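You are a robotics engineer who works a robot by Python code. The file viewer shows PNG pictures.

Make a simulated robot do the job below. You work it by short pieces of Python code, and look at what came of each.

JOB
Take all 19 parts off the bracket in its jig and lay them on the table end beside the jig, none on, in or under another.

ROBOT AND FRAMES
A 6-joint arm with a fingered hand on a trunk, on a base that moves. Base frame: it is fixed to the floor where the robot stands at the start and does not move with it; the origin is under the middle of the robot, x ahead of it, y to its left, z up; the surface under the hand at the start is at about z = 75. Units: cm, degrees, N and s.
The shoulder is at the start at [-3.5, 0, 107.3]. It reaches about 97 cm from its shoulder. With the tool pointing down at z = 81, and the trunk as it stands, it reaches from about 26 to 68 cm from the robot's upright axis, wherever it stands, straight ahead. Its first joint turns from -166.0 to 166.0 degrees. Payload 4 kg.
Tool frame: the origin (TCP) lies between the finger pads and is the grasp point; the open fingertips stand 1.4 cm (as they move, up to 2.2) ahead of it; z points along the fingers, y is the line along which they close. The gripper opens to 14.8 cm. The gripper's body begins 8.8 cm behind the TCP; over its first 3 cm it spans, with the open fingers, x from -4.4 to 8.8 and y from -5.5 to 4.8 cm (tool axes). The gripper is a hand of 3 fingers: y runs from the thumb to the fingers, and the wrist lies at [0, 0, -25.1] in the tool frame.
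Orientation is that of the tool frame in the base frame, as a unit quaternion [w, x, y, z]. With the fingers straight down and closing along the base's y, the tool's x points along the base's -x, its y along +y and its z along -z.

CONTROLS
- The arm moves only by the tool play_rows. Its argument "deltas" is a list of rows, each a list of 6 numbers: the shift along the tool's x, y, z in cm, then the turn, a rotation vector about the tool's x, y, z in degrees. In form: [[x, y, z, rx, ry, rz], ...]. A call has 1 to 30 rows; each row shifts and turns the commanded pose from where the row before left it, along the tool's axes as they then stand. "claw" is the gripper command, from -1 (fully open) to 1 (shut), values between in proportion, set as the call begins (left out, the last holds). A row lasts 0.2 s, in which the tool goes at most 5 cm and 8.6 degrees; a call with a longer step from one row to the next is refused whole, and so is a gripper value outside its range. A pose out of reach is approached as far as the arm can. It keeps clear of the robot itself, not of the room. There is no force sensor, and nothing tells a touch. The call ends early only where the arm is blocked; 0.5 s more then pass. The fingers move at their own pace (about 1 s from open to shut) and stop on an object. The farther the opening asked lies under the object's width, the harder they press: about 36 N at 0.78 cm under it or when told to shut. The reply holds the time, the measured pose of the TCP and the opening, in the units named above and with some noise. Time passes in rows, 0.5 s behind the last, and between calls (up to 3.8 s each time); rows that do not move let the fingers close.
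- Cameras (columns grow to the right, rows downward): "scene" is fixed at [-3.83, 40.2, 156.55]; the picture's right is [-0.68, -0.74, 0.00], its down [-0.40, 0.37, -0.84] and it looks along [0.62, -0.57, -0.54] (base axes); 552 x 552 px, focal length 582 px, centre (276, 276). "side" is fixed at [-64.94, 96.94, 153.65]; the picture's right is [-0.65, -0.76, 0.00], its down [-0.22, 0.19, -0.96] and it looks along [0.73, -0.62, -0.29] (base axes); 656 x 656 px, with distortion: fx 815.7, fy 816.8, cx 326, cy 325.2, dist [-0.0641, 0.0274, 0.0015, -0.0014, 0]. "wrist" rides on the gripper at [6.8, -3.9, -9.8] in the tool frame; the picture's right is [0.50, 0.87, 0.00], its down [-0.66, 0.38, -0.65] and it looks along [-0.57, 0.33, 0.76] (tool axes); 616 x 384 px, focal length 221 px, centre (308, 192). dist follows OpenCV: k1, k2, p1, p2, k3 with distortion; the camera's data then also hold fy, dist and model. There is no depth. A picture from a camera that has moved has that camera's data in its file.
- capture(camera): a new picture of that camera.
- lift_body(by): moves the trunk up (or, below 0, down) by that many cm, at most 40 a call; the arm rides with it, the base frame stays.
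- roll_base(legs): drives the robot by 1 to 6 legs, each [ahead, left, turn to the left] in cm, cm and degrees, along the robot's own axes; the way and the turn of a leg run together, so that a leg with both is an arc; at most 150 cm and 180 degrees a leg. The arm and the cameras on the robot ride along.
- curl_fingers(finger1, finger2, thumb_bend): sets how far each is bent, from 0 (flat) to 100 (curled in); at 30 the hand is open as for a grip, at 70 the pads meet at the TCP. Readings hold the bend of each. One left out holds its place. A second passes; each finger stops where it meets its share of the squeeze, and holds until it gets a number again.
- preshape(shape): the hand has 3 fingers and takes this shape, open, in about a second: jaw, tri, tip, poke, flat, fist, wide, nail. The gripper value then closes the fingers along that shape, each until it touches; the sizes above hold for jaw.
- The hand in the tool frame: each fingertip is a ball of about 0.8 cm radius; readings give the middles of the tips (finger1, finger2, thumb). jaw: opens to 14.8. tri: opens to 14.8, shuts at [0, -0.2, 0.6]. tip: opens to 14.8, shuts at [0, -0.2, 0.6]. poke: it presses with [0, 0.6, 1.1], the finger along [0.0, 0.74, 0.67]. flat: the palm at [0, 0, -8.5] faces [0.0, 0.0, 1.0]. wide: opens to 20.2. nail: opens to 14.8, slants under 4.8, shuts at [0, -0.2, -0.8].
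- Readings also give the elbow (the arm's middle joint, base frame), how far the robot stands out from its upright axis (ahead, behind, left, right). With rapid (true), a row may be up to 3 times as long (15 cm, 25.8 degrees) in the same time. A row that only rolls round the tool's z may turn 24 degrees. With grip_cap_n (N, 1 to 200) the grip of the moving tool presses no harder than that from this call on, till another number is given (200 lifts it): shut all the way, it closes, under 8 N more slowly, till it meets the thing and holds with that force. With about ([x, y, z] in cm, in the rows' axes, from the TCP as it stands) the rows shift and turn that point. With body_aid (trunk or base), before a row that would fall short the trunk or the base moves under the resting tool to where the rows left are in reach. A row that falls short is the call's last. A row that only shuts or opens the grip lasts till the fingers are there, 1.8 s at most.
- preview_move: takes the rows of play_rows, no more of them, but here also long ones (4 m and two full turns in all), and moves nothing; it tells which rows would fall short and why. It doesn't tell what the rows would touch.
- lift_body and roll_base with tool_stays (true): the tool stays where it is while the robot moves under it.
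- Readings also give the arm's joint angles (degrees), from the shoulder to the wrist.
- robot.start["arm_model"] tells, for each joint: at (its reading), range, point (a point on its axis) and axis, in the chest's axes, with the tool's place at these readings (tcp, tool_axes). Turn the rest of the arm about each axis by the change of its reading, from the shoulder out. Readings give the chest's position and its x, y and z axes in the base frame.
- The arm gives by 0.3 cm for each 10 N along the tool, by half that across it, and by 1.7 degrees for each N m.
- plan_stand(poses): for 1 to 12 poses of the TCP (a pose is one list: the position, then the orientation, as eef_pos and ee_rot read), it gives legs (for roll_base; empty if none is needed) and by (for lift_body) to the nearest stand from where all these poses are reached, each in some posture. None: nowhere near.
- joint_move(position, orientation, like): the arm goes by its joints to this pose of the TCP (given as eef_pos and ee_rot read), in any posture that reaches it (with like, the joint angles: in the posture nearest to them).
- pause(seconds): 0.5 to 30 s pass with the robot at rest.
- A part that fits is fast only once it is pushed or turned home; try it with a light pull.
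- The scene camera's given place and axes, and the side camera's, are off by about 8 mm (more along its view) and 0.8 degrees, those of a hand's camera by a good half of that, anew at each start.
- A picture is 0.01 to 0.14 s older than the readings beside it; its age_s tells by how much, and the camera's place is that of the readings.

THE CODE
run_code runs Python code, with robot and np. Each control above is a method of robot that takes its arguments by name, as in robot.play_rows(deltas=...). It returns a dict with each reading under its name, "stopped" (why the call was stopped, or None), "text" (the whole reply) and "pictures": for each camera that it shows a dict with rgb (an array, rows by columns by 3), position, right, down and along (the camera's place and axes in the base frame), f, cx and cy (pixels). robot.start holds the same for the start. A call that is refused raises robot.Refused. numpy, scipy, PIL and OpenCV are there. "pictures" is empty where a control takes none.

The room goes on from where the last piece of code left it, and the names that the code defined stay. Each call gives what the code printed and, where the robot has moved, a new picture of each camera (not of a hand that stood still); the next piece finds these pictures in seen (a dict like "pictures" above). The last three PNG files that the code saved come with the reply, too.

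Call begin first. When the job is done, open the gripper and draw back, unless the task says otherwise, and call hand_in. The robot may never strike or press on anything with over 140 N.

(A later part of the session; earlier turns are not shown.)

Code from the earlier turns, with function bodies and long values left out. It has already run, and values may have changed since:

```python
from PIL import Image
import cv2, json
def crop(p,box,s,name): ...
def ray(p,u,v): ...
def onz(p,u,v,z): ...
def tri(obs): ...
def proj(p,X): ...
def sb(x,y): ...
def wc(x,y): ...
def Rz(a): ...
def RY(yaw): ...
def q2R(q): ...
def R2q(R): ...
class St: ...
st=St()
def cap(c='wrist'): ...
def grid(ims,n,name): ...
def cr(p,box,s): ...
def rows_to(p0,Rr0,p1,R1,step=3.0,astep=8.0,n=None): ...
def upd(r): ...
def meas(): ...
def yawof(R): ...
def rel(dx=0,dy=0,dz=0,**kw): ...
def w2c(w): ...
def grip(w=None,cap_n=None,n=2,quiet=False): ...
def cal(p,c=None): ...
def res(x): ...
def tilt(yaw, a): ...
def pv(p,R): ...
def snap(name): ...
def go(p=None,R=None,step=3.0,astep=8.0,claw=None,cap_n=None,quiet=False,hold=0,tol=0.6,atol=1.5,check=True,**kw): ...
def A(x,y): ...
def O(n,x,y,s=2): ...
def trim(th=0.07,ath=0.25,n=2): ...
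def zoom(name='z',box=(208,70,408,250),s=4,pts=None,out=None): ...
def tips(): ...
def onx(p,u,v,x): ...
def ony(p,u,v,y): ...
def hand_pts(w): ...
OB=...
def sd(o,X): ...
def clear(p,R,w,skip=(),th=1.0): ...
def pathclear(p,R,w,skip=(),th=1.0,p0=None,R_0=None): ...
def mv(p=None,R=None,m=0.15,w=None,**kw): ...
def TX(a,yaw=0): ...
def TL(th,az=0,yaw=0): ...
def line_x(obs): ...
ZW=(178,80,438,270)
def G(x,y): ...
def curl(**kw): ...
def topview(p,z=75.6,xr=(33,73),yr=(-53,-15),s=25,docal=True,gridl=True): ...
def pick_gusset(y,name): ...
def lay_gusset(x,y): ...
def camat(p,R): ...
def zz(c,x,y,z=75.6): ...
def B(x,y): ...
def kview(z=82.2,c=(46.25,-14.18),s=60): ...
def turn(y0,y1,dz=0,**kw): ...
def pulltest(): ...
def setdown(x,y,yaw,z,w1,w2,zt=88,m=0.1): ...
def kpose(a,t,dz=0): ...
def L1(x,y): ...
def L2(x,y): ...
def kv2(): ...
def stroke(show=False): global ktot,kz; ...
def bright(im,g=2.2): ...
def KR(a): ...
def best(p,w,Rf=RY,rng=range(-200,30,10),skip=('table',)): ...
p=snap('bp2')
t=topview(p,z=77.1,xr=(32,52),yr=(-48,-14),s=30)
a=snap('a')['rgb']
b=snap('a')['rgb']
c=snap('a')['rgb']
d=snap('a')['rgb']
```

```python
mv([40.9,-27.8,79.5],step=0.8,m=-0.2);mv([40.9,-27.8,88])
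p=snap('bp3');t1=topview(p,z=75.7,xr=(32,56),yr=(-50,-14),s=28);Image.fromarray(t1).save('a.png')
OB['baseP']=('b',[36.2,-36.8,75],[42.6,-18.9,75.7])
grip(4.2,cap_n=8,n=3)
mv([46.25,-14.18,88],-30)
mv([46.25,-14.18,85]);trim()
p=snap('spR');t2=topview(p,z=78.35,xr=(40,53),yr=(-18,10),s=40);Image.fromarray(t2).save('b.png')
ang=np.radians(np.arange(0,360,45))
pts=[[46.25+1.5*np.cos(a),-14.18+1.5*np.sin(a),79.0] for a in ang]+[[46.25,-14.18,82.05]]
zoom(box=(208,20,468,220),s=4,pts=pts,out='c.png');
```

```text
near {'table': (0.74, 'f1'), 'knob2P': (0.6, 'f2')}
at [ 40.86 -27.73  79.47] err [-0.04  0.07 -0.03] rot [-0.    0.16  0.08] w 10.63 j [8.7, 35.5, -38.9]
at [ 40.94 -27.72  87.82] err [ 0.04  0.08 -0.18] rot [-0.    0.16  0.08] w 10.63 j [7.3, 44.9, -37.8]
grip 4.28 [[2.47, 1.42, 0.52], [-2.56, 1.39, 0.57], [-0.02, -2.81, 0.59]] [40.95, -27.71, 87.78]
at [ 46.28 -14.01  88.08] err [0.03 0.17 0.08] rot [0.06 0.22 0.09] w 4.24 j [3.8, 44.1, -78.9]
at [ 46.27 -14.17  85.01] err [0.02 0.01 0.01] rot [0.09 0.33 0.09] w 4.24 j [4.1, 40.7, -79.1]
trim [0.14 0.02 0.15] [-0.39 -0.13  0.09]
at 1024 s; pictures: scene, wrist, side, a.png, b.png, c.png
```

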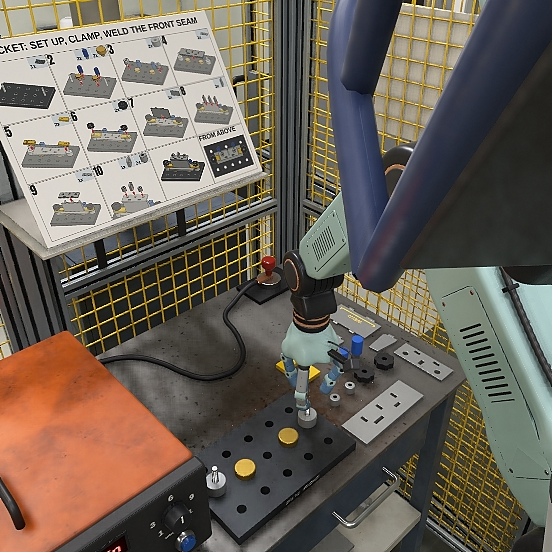

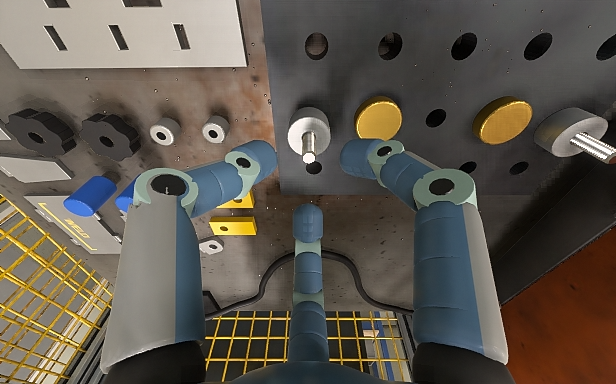

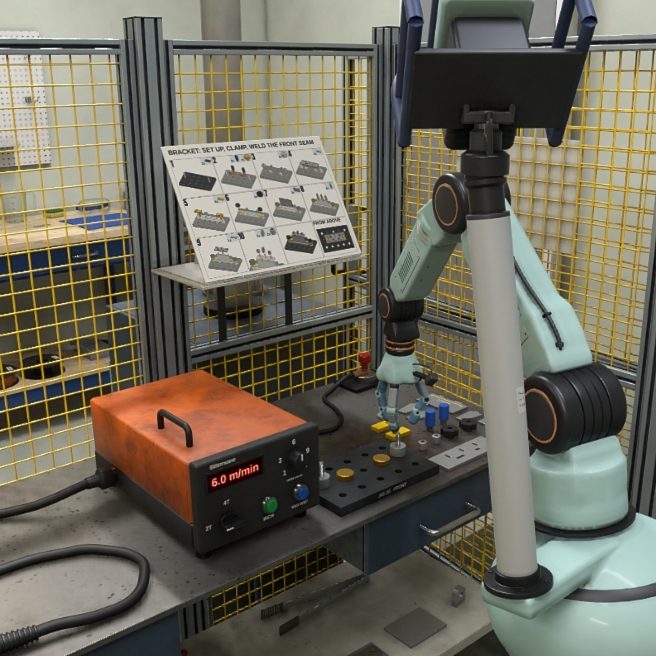

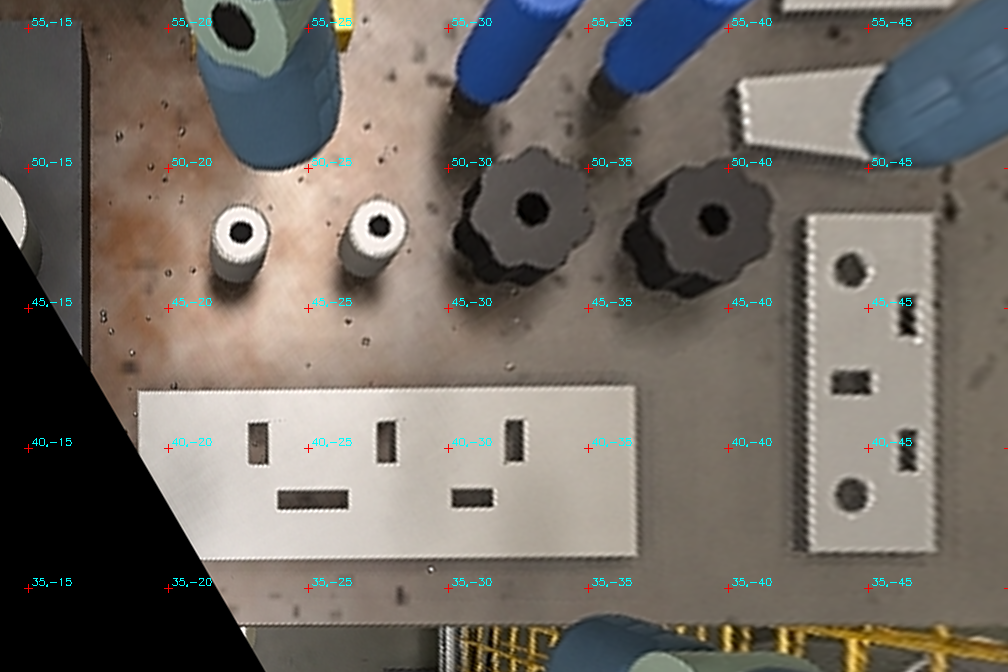

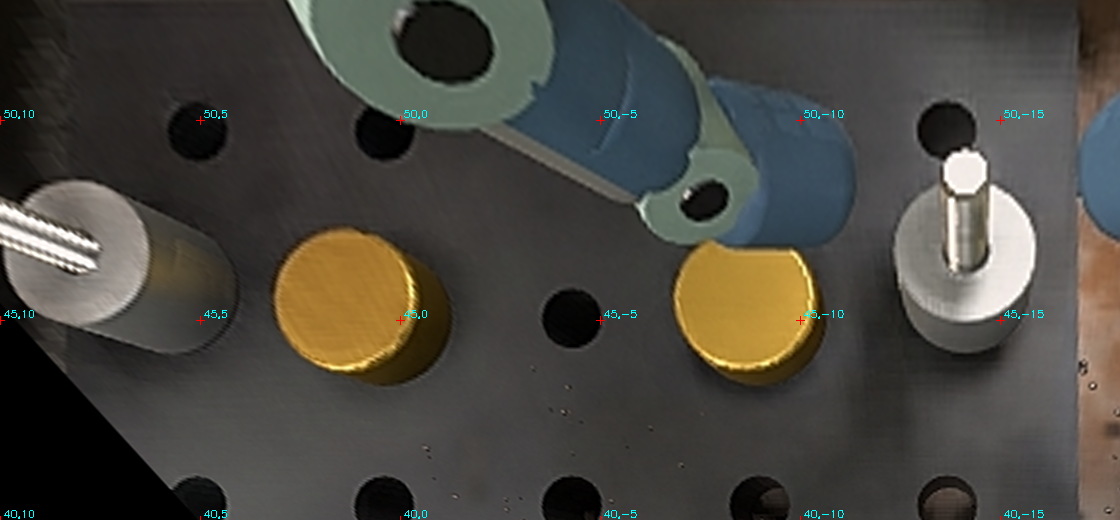

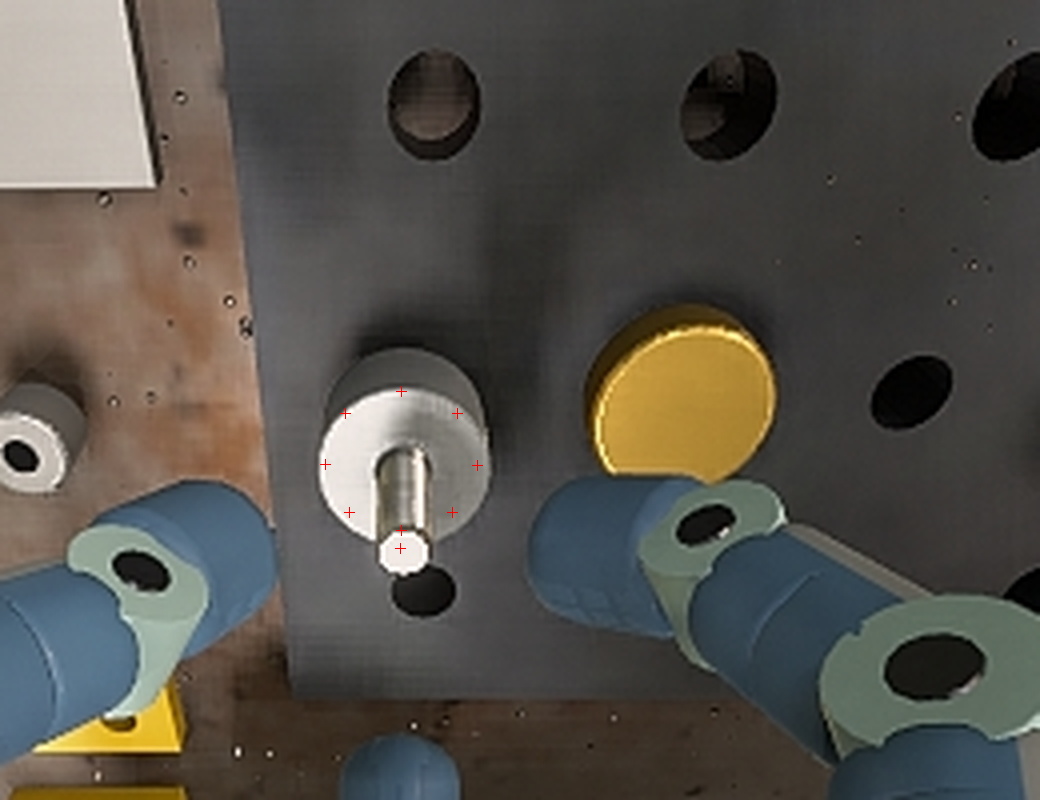

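```python
OB['padR']=('c',[45.5,-8.6],1.8,77,78.35);OB['padL']=('c',[45.5,1.35],1.8,77,78.35)
OB['spR']=('c',[46.3,-14.13],1.65,77,79.0);OB['spL']=('c',[46.3,6.92],1.65,77,79.0)
OB['baseP']=('b',[36.1,-36.75,75],[42.25,-18.9,75.7])
print(clear([42,-39.8,77.15],-90,4.2), best([42,-39.8,77.15],4.2))
grip(4.6,n=2)
mv([46.3,-14.13,81],step=1.5);trim()
mv([46.3,-14.13,79.1],step=0.5,hold=1);a=zoom(box=ZW,s=2.5)
st.skip=('spR',)
grip(None,cap_n=8,n=6);b=zoom(box=ZW,s=2.5)
mv([46.3,-14.13,80.1],step=0.3,hold=1);c=zoom(box=ZW,s=2.5);print(st.r['fingertips'])
grid([a,b,c],2,'a.png')
```

```text
{'table': (0.68, 'f1'), 'topP': (0.16, 'f2'), 'knob1P': (0.56, 'f1'), 'baseP': (0.75, 'f1')} [(0.31, -80), (0.31, -200), (0.16, -90), (0.09, -70), (0.09, -190), (0.05, -50)]
grip 4.62 [[2.65, 1.65, 0.63], [-2.68, 1.46, 0.58], [0.0, -3.06, 0.61]] [46.4, -14.15, 85.14]
at [ 46.46 -14.23  81.14] err [ 0.16 -0.1   0.14] rot [-0.36 -0.02  0.09] w 4.62 j [4.2, 35.8, -79.1]
trim [-0.13 -0.06 -0.18] [0.17 0.19 0.09]
  near {'spR': (0.59, 'th'), 'padR': (0.29, 'f1'), 'jig': (0.68, 'f1')}
at [ 46.33 -14.06  79.08] err [ 0.03  0.07 -0.02] rot [0.09 0.33 0.09] w 4.62 j [4.7, 34.1, -79.6]
grip 3.09 [[1.78, 1.09, 0.56], [-2.01, 1.19, 0.51], [-0.04, -2.18, 0.55]] [46.33, -14.07, 79.08]
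  near {'jig': (0.93, 'f1'), 'studR': (0.84, 'f1')}
at [ 46.29 -14.16  80.11] err [-0.01 -0.03  0.01] rot [0.17 0.19 0.09] w 3.1 j [4.6, 35.2, -79.6]
[[1.85, 1.0, 0.55], [-2.01, 1.19, 0.51], [-0.04, -2.18, 0.55]]
at 1031 s; pictures: scene, wrist, side, a.png
```

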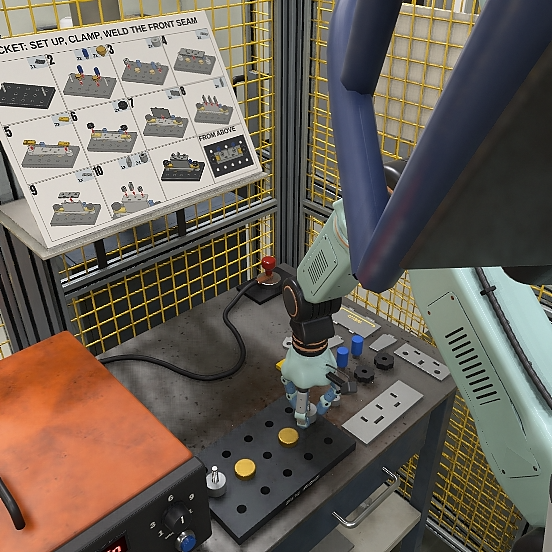

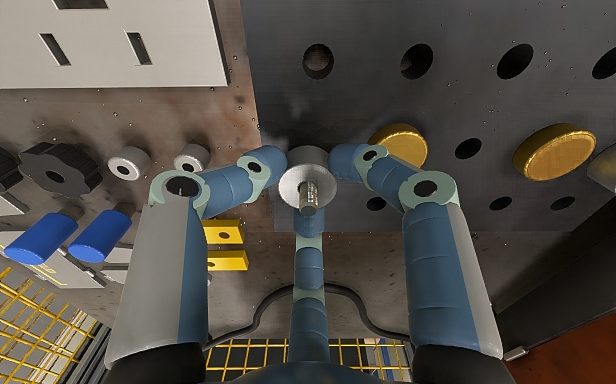

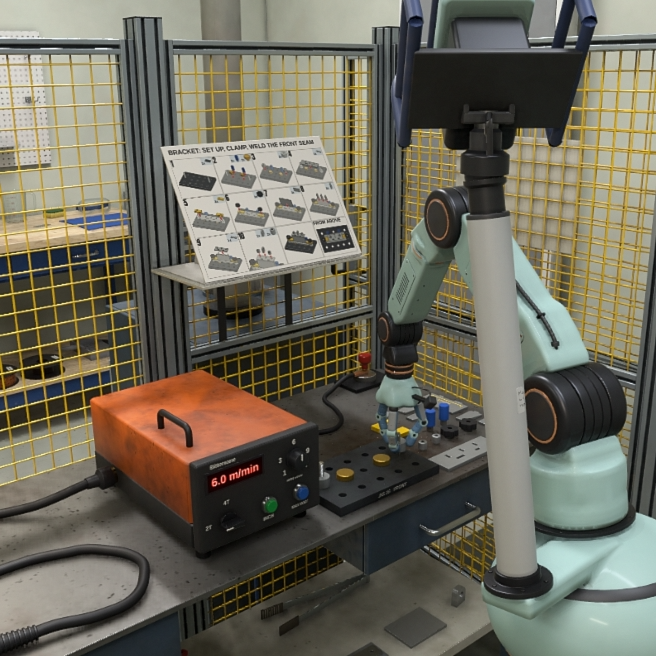

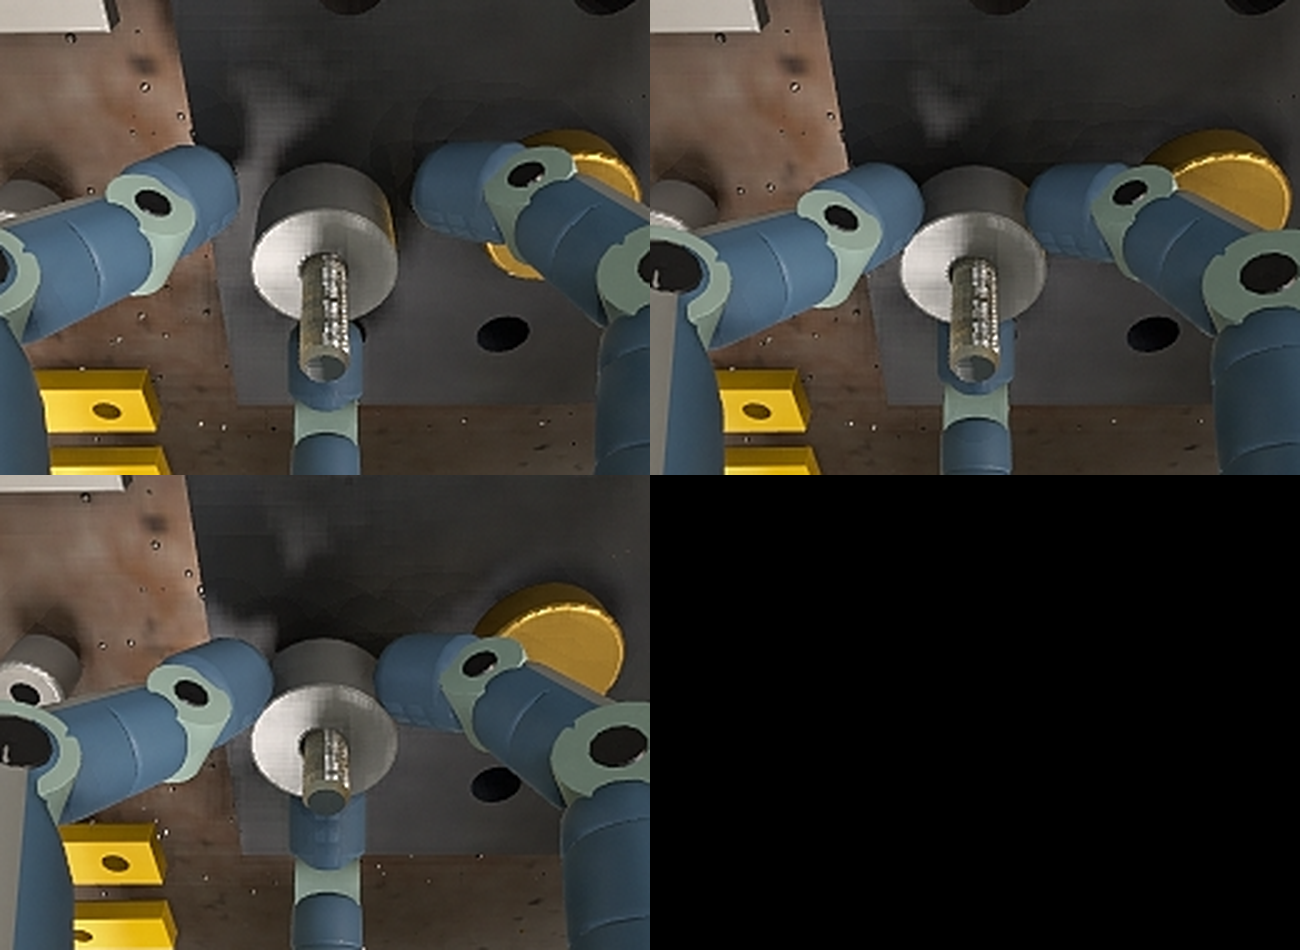

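```python
mv([46.3,-14.13,82.5],step=0.4,hold=1);a=zoom(box=ZW,s=2.5)
mv([46.3,-14.13,85.5],step=0.5,hold=1);b=zoom(box=ZW,s=2.5);print(st.r['fingertips'])
grid([a,b],2,'a.png')
```

```text
near {'studR': (0.84, 'th')}
at [ 46.2  -14.23  82.39] err [-0.1  -0.1  -0.11] rot [0.09 0.33 0.09] w 3.09 j [4.4, 37.7, -79.4]
  near {'studR': (0.95, 'th')}
at [ 46.26 -14.17  85.38] err [-0.04 -0.04 -0.12] rot [0.06 0.22 0.09] w 3.09 j [4.1, 41.2, -79.2]
[[1.94, 1.11, 0.59], [-2.01, 1.19, 0.51], [-0.04, -2.18, 0.55]]
at 1034 s; pictures: scene, wrist, side, a.png
```

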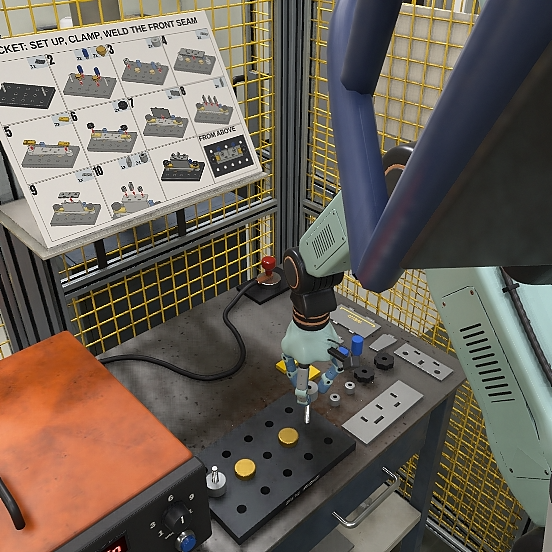

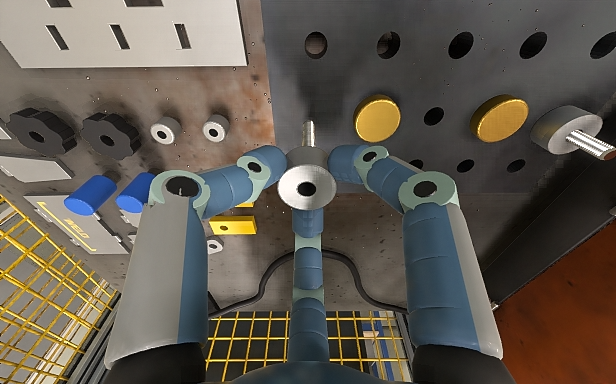

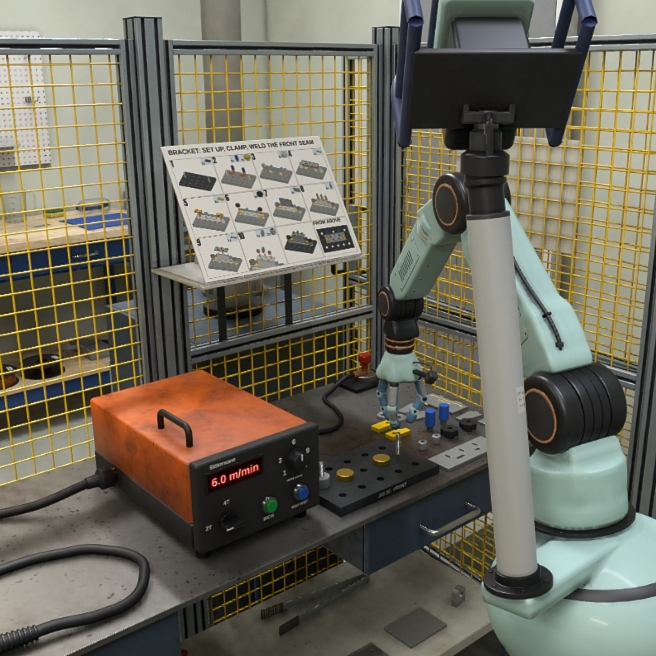

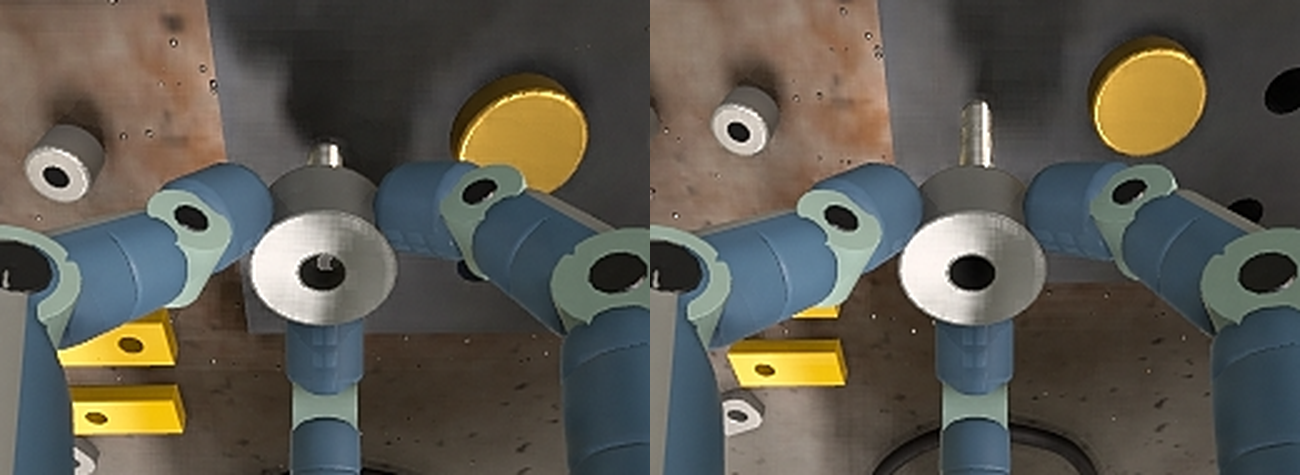

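```python
del OB['spR']; st.skip=()
setdown(42.0,-39.7,-82,77.14,3.6,4.1,zt=86,m=0.05)
OB['sp1P']=('c',[42,-39.7],1.65,75,77.05)
```

```text
at [ 41.88 -39.83  85.85] err [-0.12 -0.13 -0.15] rot [ 0.02 -0.32  0.03] w 3.09 j [8.5, 52.5, -54.9]
at [ 41.93 -39.77  79.62] err [-0.07 -0.07 -0.02] rot [-0.06 -0.25  0.19] w 3.09 j [9.0, 46.2, -55.2]
  near {'baseP': (0.98, 'f1')}
at [ 41.89 -39.78  77.61] err [-0.11 -0.08 -0.13] rot [-0.06 -0.25  0.19] w 3.09 j [9.3, 44.5, -55.4]
trim [-0.17  0.06  0.08] [-0.01  0.16 -0.13]
  near {'topP': (0.64, 'f2'), 'baseP': (0.55, 'f1'), 'table': (0.67, 'f1')}
at [ 41.99 -39.76  77.28] err [-0.01 -0.06  0.14] rot [-0.01  0.16 -0.13] w 3.09 j [8.8, 44.5, -54.8]
grip 3.52 [[2.13, 1.04, 0.61], [-2.24, 1.24, 0.45], [-0.01, -2.59, 0.62]] [41.99, -39.77, 77.31]
grip 4.18 [[2.5, 1.47, 0.56], [-2.42, 1.43, 0.52], [-0.03, -2.79, 0.57]] [41.99, -39.76, 77.3]
  near {'topP': (1.0, 'f2'), 'baseP': (1.0, 'f1')}
at [ 41.95 -39.75  80.21] err [-0.05 -0.05  0.07] rot [-0.01  0.16 -0.13] w 4.18 j [8.5, 47.0, -54.6]
at [ 41.88 -39.68  86.14] err [-0.12  0.02  0.14] rot [-0.17  0.15 -0.13] w 4.17 j [7.9, 52.5, -54.2]
at 1045 s; pictures: scene, wrist, side, a.png
```

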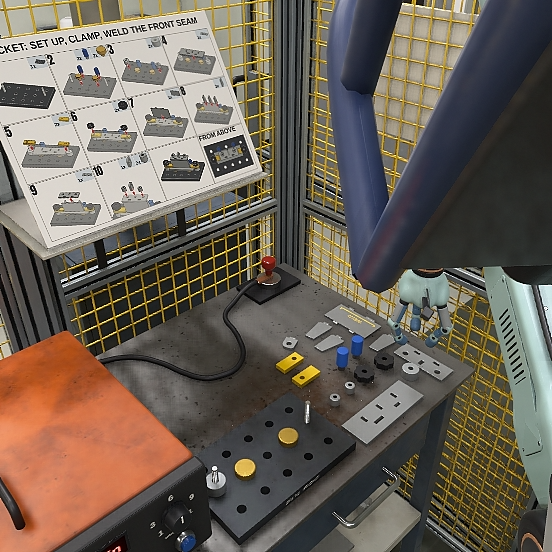

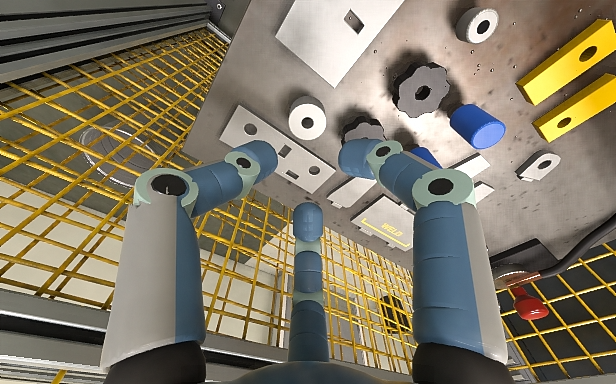

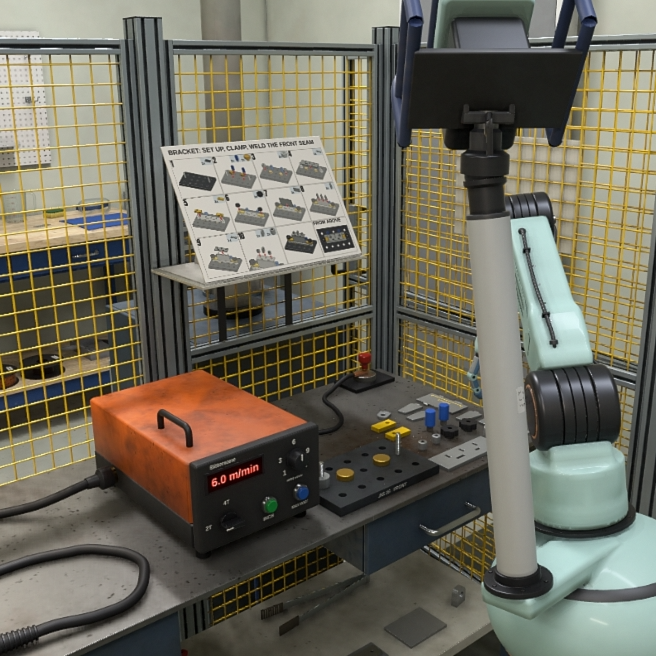

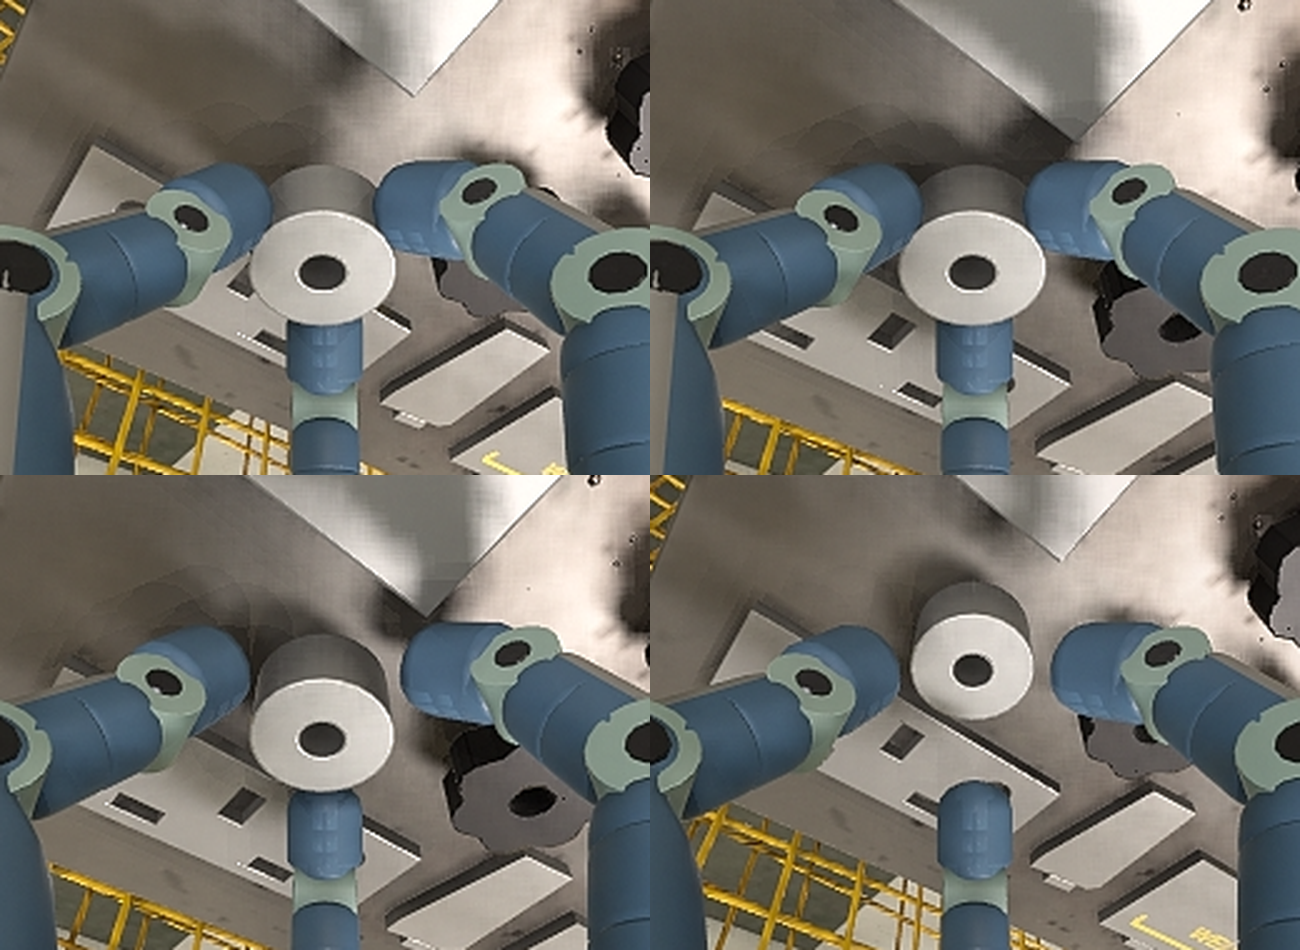

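```python
print(best([45.5,-8.6,78.5],4.8,skip=('table','jig','padR')), clear([45.5,-8.6,78.5],-60,4.8,th=2))
print(best([45.5,1.35,78.5],4.8,skip=('table','jig','padL')))
print(best([51.1,-26.3,78.2],4.6,skip=('table',)));print(best([51.1,-21.3,78.2],4.6,skip=('table',)))
grip(4.8,n=2)
mv([45.5,-8.6,86],-60)
mv([45.5,-8.6,81]);trim()
pts=[[45.5+1.8*np.cos(a),-8.6+1.8*np.sin(a),78.3] for a in ang]+[[45.5,-8.6,78.3]]
zoom(box=ZW,s=4,pts=pts,out='a.png');
```

```text
[(3, -50), (3, -60), (3, -170), (3, -180), (2.68, -40), (2.68, -160)] {'jig': (0.08, 'f1'), 'padR': (0.58, 'f2')}
[(2.25, -10), (1.84, 0), (1.6, -20), (1.18, 10), (0.95, -30), (0.95, -150)]
[(0.76, -40), (0.76, -160), (0.7, -30), (0.7, -150), (0.68, -20), (0.68, -140)]
[(1.04, 0), (1.04, -120), (0.83, -10), (0.83, -130), (0.77, -20), (0.77, -140)]
grip 4.92 [[2.81, 1.61, 0.65], [-2.88, 1.61, 0.55], [0.04, -3.22, 0.58]] [41.89, -39.68, 86.11]
at [45.46 -8.6  86.12] err [-0.04  0.    0.12] rot [-0.04  0.16 -0.1 ] w 4.92 j [2.5, 39.3, -41.9]
at [45.37 -8.47 81.08] err [-0.13  0.13  0.08] rot [-0.04  0.16 -0.1 ] w 4.92 j [3.0, 33.4, -42.4]
trim [-0.02 -0.04 -0.03] [ 0.06  0.1  -0.1 ]
at 1051 s; pictures: scene, wrist, side, a.png
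```

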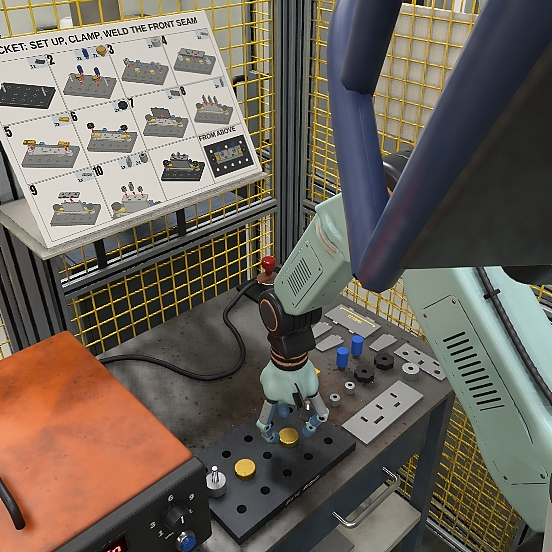

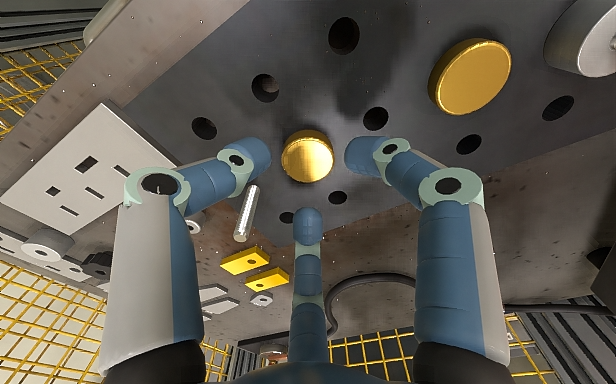

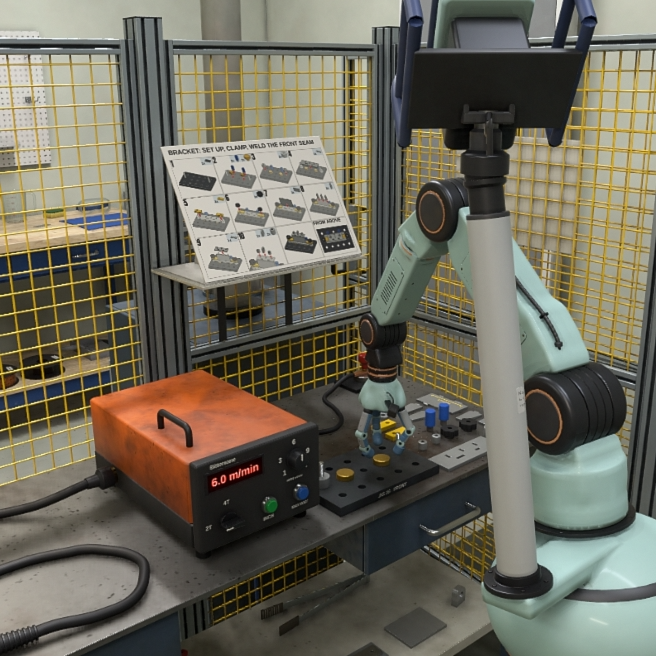

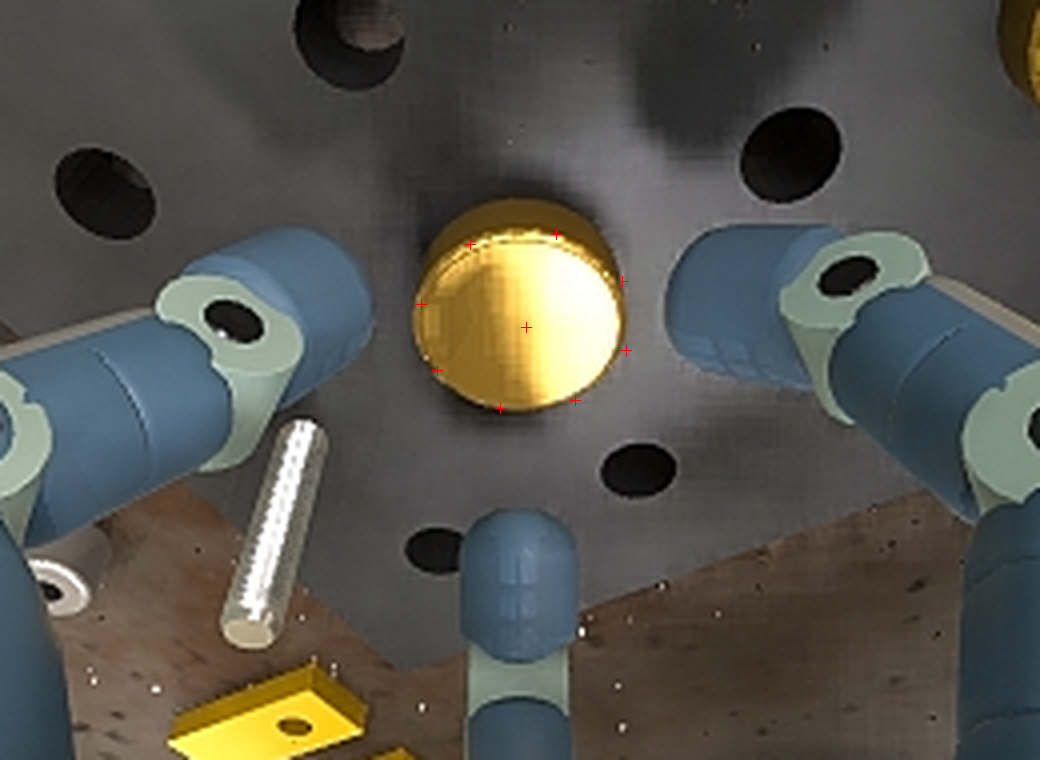

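```python
mv([45.45,-8.63,78.45],step=0.5,hold=1,m=-0.05);a=zoom(box=ZW,s=2.5)
st.skip=('padR',)
grip(None,cap_n=8,n=6);b=zoom(box=ZW,s=2.5)
mv([45.45,-8.63,79.4],step=0.3,hold=1,m=-0.1);c=zoom(box=ZW,s=2.5);print(st.r['fingertips'])
mv([45.45,-8.63,81.5],step=0.5,hold=1);d=zoom(box=ZW,s=2.5);print(st.r['fingertips'])
grid([a,b,c,d],2,'a.png')
```

```text
near {'padR': (0.59, 'f1'), 'jig': (0.03, 'f1')}
at [45.45 -8.54 78.48] err [0.   0.09 0.03] rot [ 0.06  0.1  -0.1 ] w 4.94 j [3.2, 30.8, -42.6]
grip 3.31 [[1.94, 1.1, 0.52], [-2.2, 1.22, 0.63], [0.02, -2.34, 0.5]] [45.44, -8.55, 78.45]
  near {'jig': (0.27, 'f1')}
at [45.45 -8.64 79.39] err [ 0.   -0.01 -0.01] rot [ 0.06  0.1  -0.1 ] w 3.31 j [3.2, 31.6, -42.7]
[[1.98, 1.07, 0.56], [-2.2, 1.22, 0.63], [0.02, -2.34, 0.5]]
at [45.5  -8.51 81.4 ] err [ 0.05  0.12 -0.1 ] rot [ 0.06  0.1  -0.1 ] w 3.31 j [3.0, 34.0, -42.5]
[[1.99, 1.15, 0.48], [-2.11, 1.18, 0.53], [0.02, -2.34, 0.5]]
at 1057 s; pictures: scene, wrist, side, a.png
```

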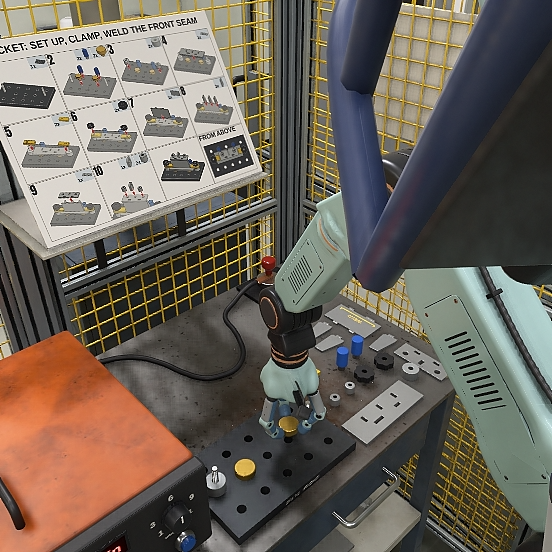

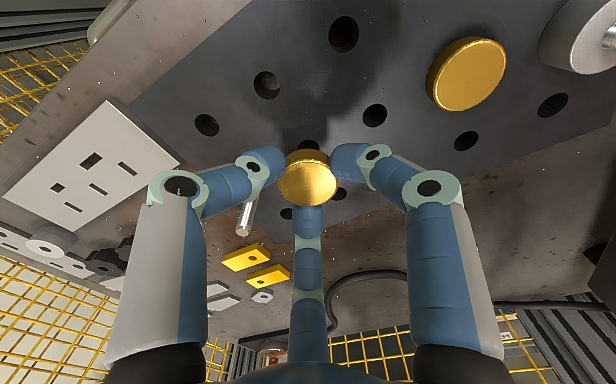

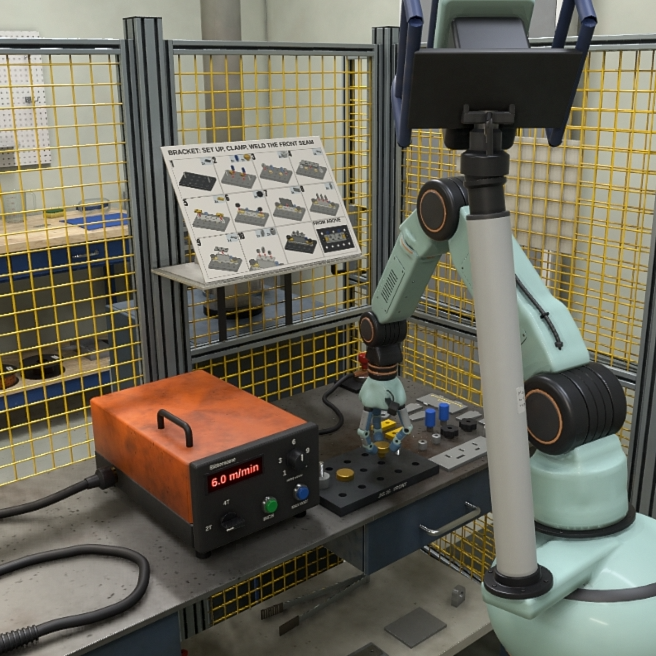

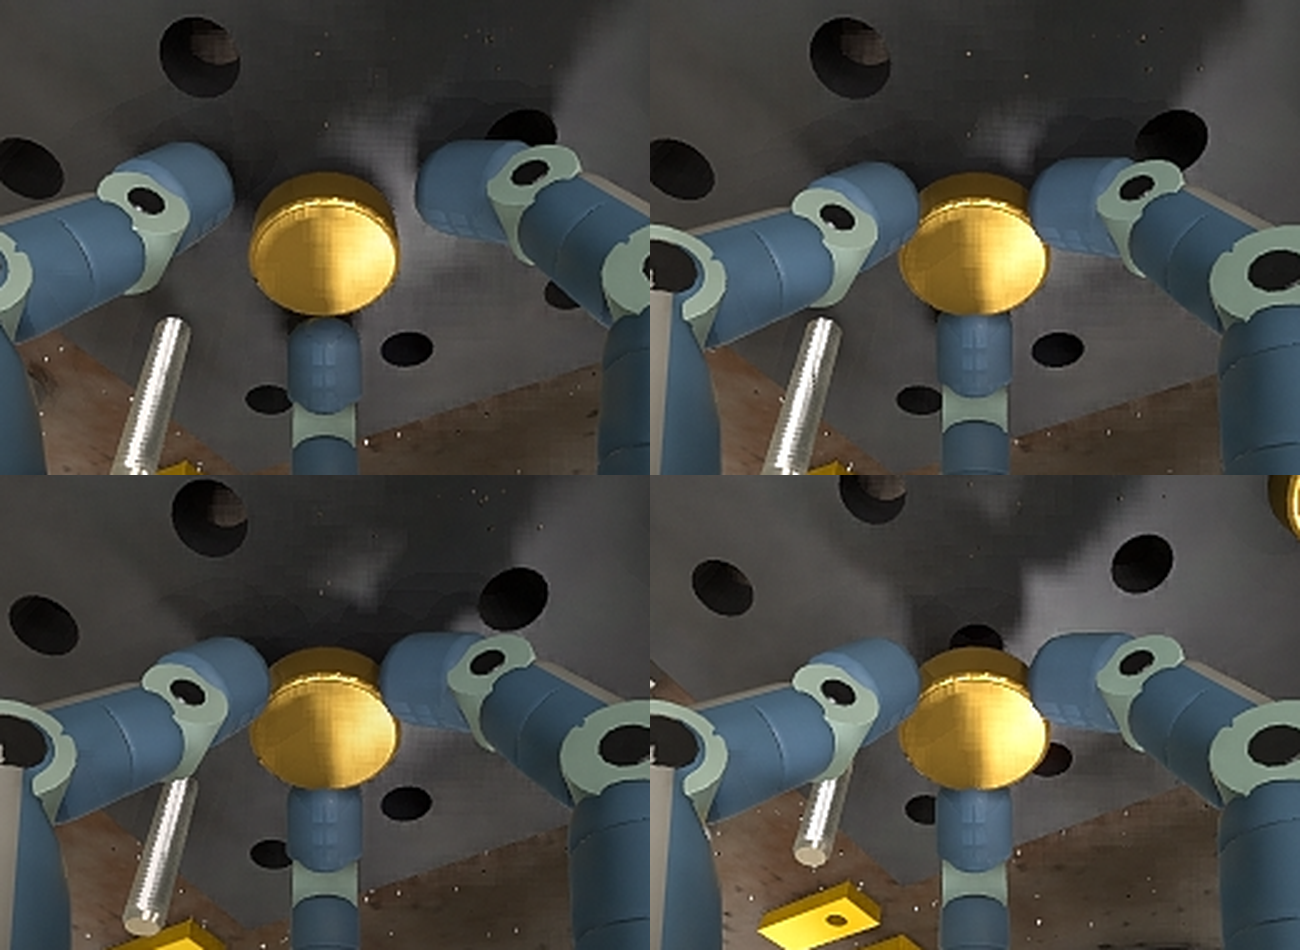

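```python
del OB['padR']; st.skip=()
mv([45.45,-8.63,87],step=1.5)
mv([51.1,-26.3,87],-40,step=2.5)
mv([51.1,-26.3,80.5]);trim()
ims=[]
for cam in ['scene','side']:
    p=dict(robot.capture(camera=cam)['pictures'][cam])
    u,v=proj(p,np.array([[51.1,-26.3,79]]))[0]
    ims.append(cv2.resize(p['rgb'][int(v)-30:int(v)+30,int(u)-30:int(u)+30],None,fx=11,fy=11,interpolation=cv2.INTER_CUBIC))
    print(cam,proj(p,np.array([[51.1,-26.3,80.35],[51.1,-26.3,79.05],[51.1,-26.3,77.35]]))-[int(u)-30,int(v)-30])
grid(ims,2,'a.png')
```

```text
at [45.47 -8.56 87.04] err [0.02 0.07 0.04] rot [ 0.06  0.1  -0.1 ] w 3.31 j [2.6, 40.6, -42.1]
at [ 51.22 -26.24  87.13] err [0.12 0.06 0.13] rot [0.   0.   0.12] w 3.31 j [5.4, 54.1, -79.3]
at [ 51.06 -26.2   80.44] err [-0.04  0.1  -0.06] rot [0.   0.   0.01] w 3.27 j [5.7, 47.5, -79.5]
trim [ 0.01 -0.07  0.06] [-0.04 -0.11  0.01]
scene [[31.31 25.36]
 [30.94 30.39]
 [30.46 36.87]]
side [[30.39 25.  ]
 [30.2  30.36]
 [29.96 37.32]]
at 1062 s; pictures: scene, wrist, side, a.png
```

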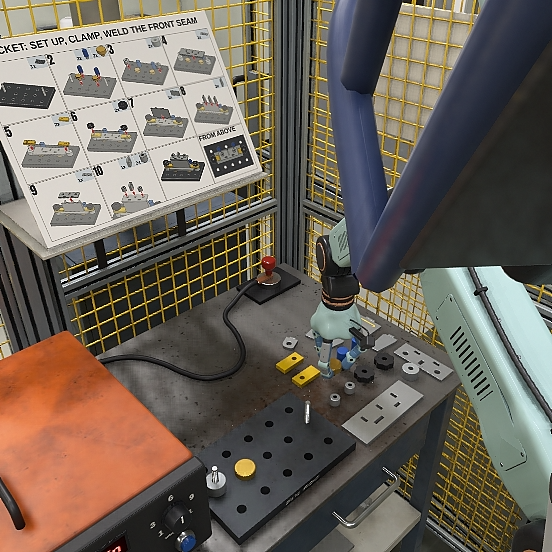

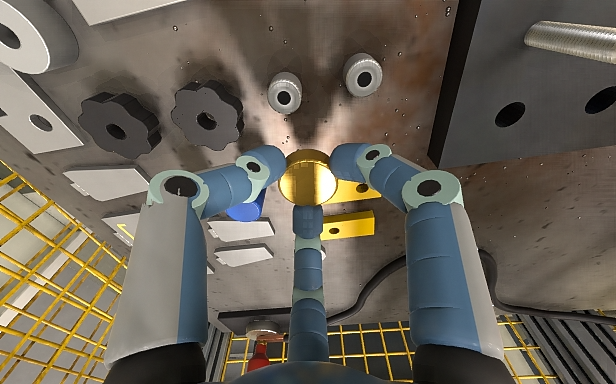

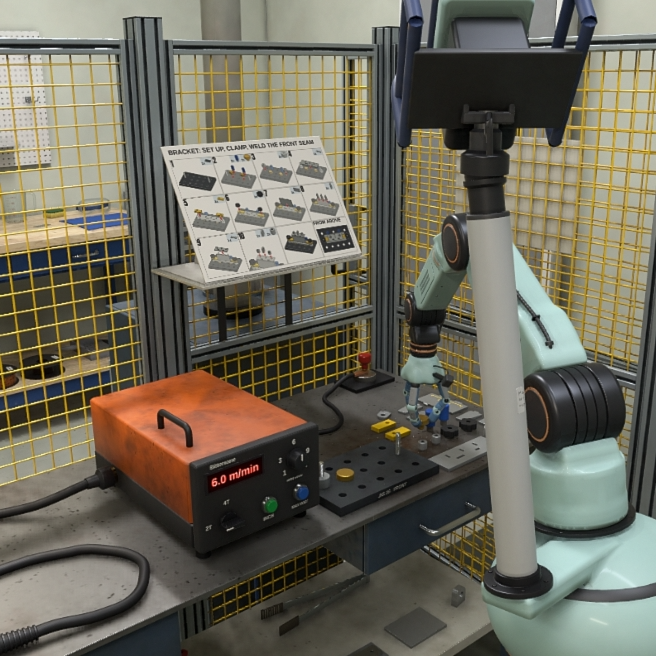

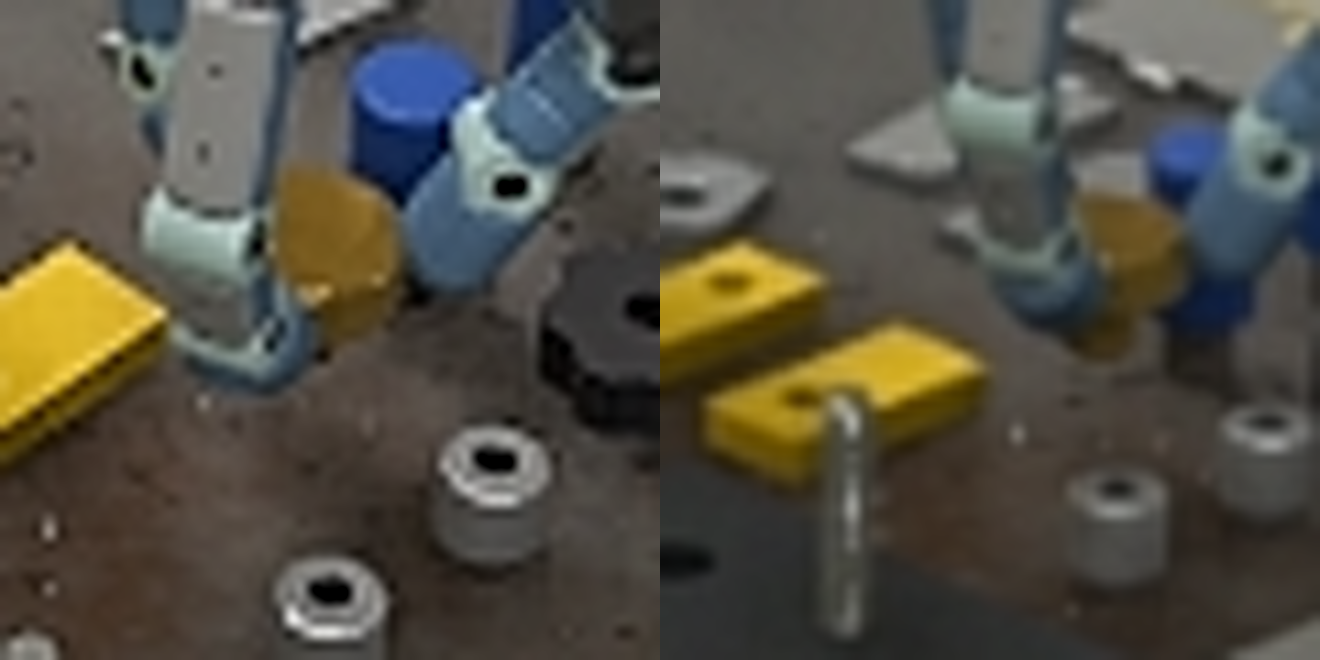

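```python
mv([51.1,-26.3,78.5],step=0.6,hold=1)
ims=[]
for z in [78.35,78.2,78.05,77.9,77.75]:
    mv([51.1,-26.3,z],step=0.2,hold=1,quiet=True)
    mp,_=meas();print(z,mp,st.r['fingertips'],st.r['joint angles'])
    ims.append(zoom(box=(248,110,368,230),s=3.5))
    if mp[2]-z>0.2: break
grid(ims,3,'a.png')
```

```text
near {'boss2': (0.97, 'th')}
at [ 51.25 -26.45  78.57] err [ 0.15 -0.15  0.07] rot [-0.04 -0.11  0.01] w 3.27 j [5.9, 45.9, -79.6]
  near {'boss2': (0.92, 'th')}
78.35 [ 51.21 -26.3   78.38] [[1.99, 1.15, 0.48], [-2.11, 1.18, 0.53], [0.02, -2.34, 0.5]] [25.8, 47.6, 0.0, 77.9, 5.9, 45.8, -79.5]
  near {'boss2': (0.89, 'th')}
78.2 [ 51.14 -26.27  78.14] [[1.99, 1.15, 0.48], [-2.11, 1.18, 0.53], [0.02, -2.34, 0.5]] [25.7, 47.6, 0.0, 78.2, 5.9, 45.5, -79.5]
  near {'boss2': (0.86, 'th'), 'strap2P': (0.94, 'f2')}
78.05 [ 51.16 -26.26  78.09] [[1.99, 1.15, 0.48], [-2.11, 1.18, 0.53], [0.02, -2.34, 0.5]] [25.7, 47.8, 0.0, 78.2, 5.9, 45.4, -79.5]
  near {'boss2': (0.81, 'th'), 'strap2P': (0.82, 'f2')}
77.9 [ 51.17 -26.25  78.06] [[1.99, 1.15, 0.48], [-2.11, 1.18, 0.53], [0.02, -2.34, 0.5]] [25.7, 47.8, 0.0, 78.1, 5.9, 45.3, -79.5]
  near {'boss2': (0.78, 'th'), 'strap2P': (0.71, 'f2')}
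77.75 [ 51.26 -26.21  78.02] [[1.99, 1.15, 0.48], [-2.2, 1.26, 0.5], [0.02, -2.34, 0.5]] [25.7, 47.9, 0.0, 78.1, 5.9, 45.3, -79.5]
at 1066 s; pictures: scene, wrist, side, a.png
```

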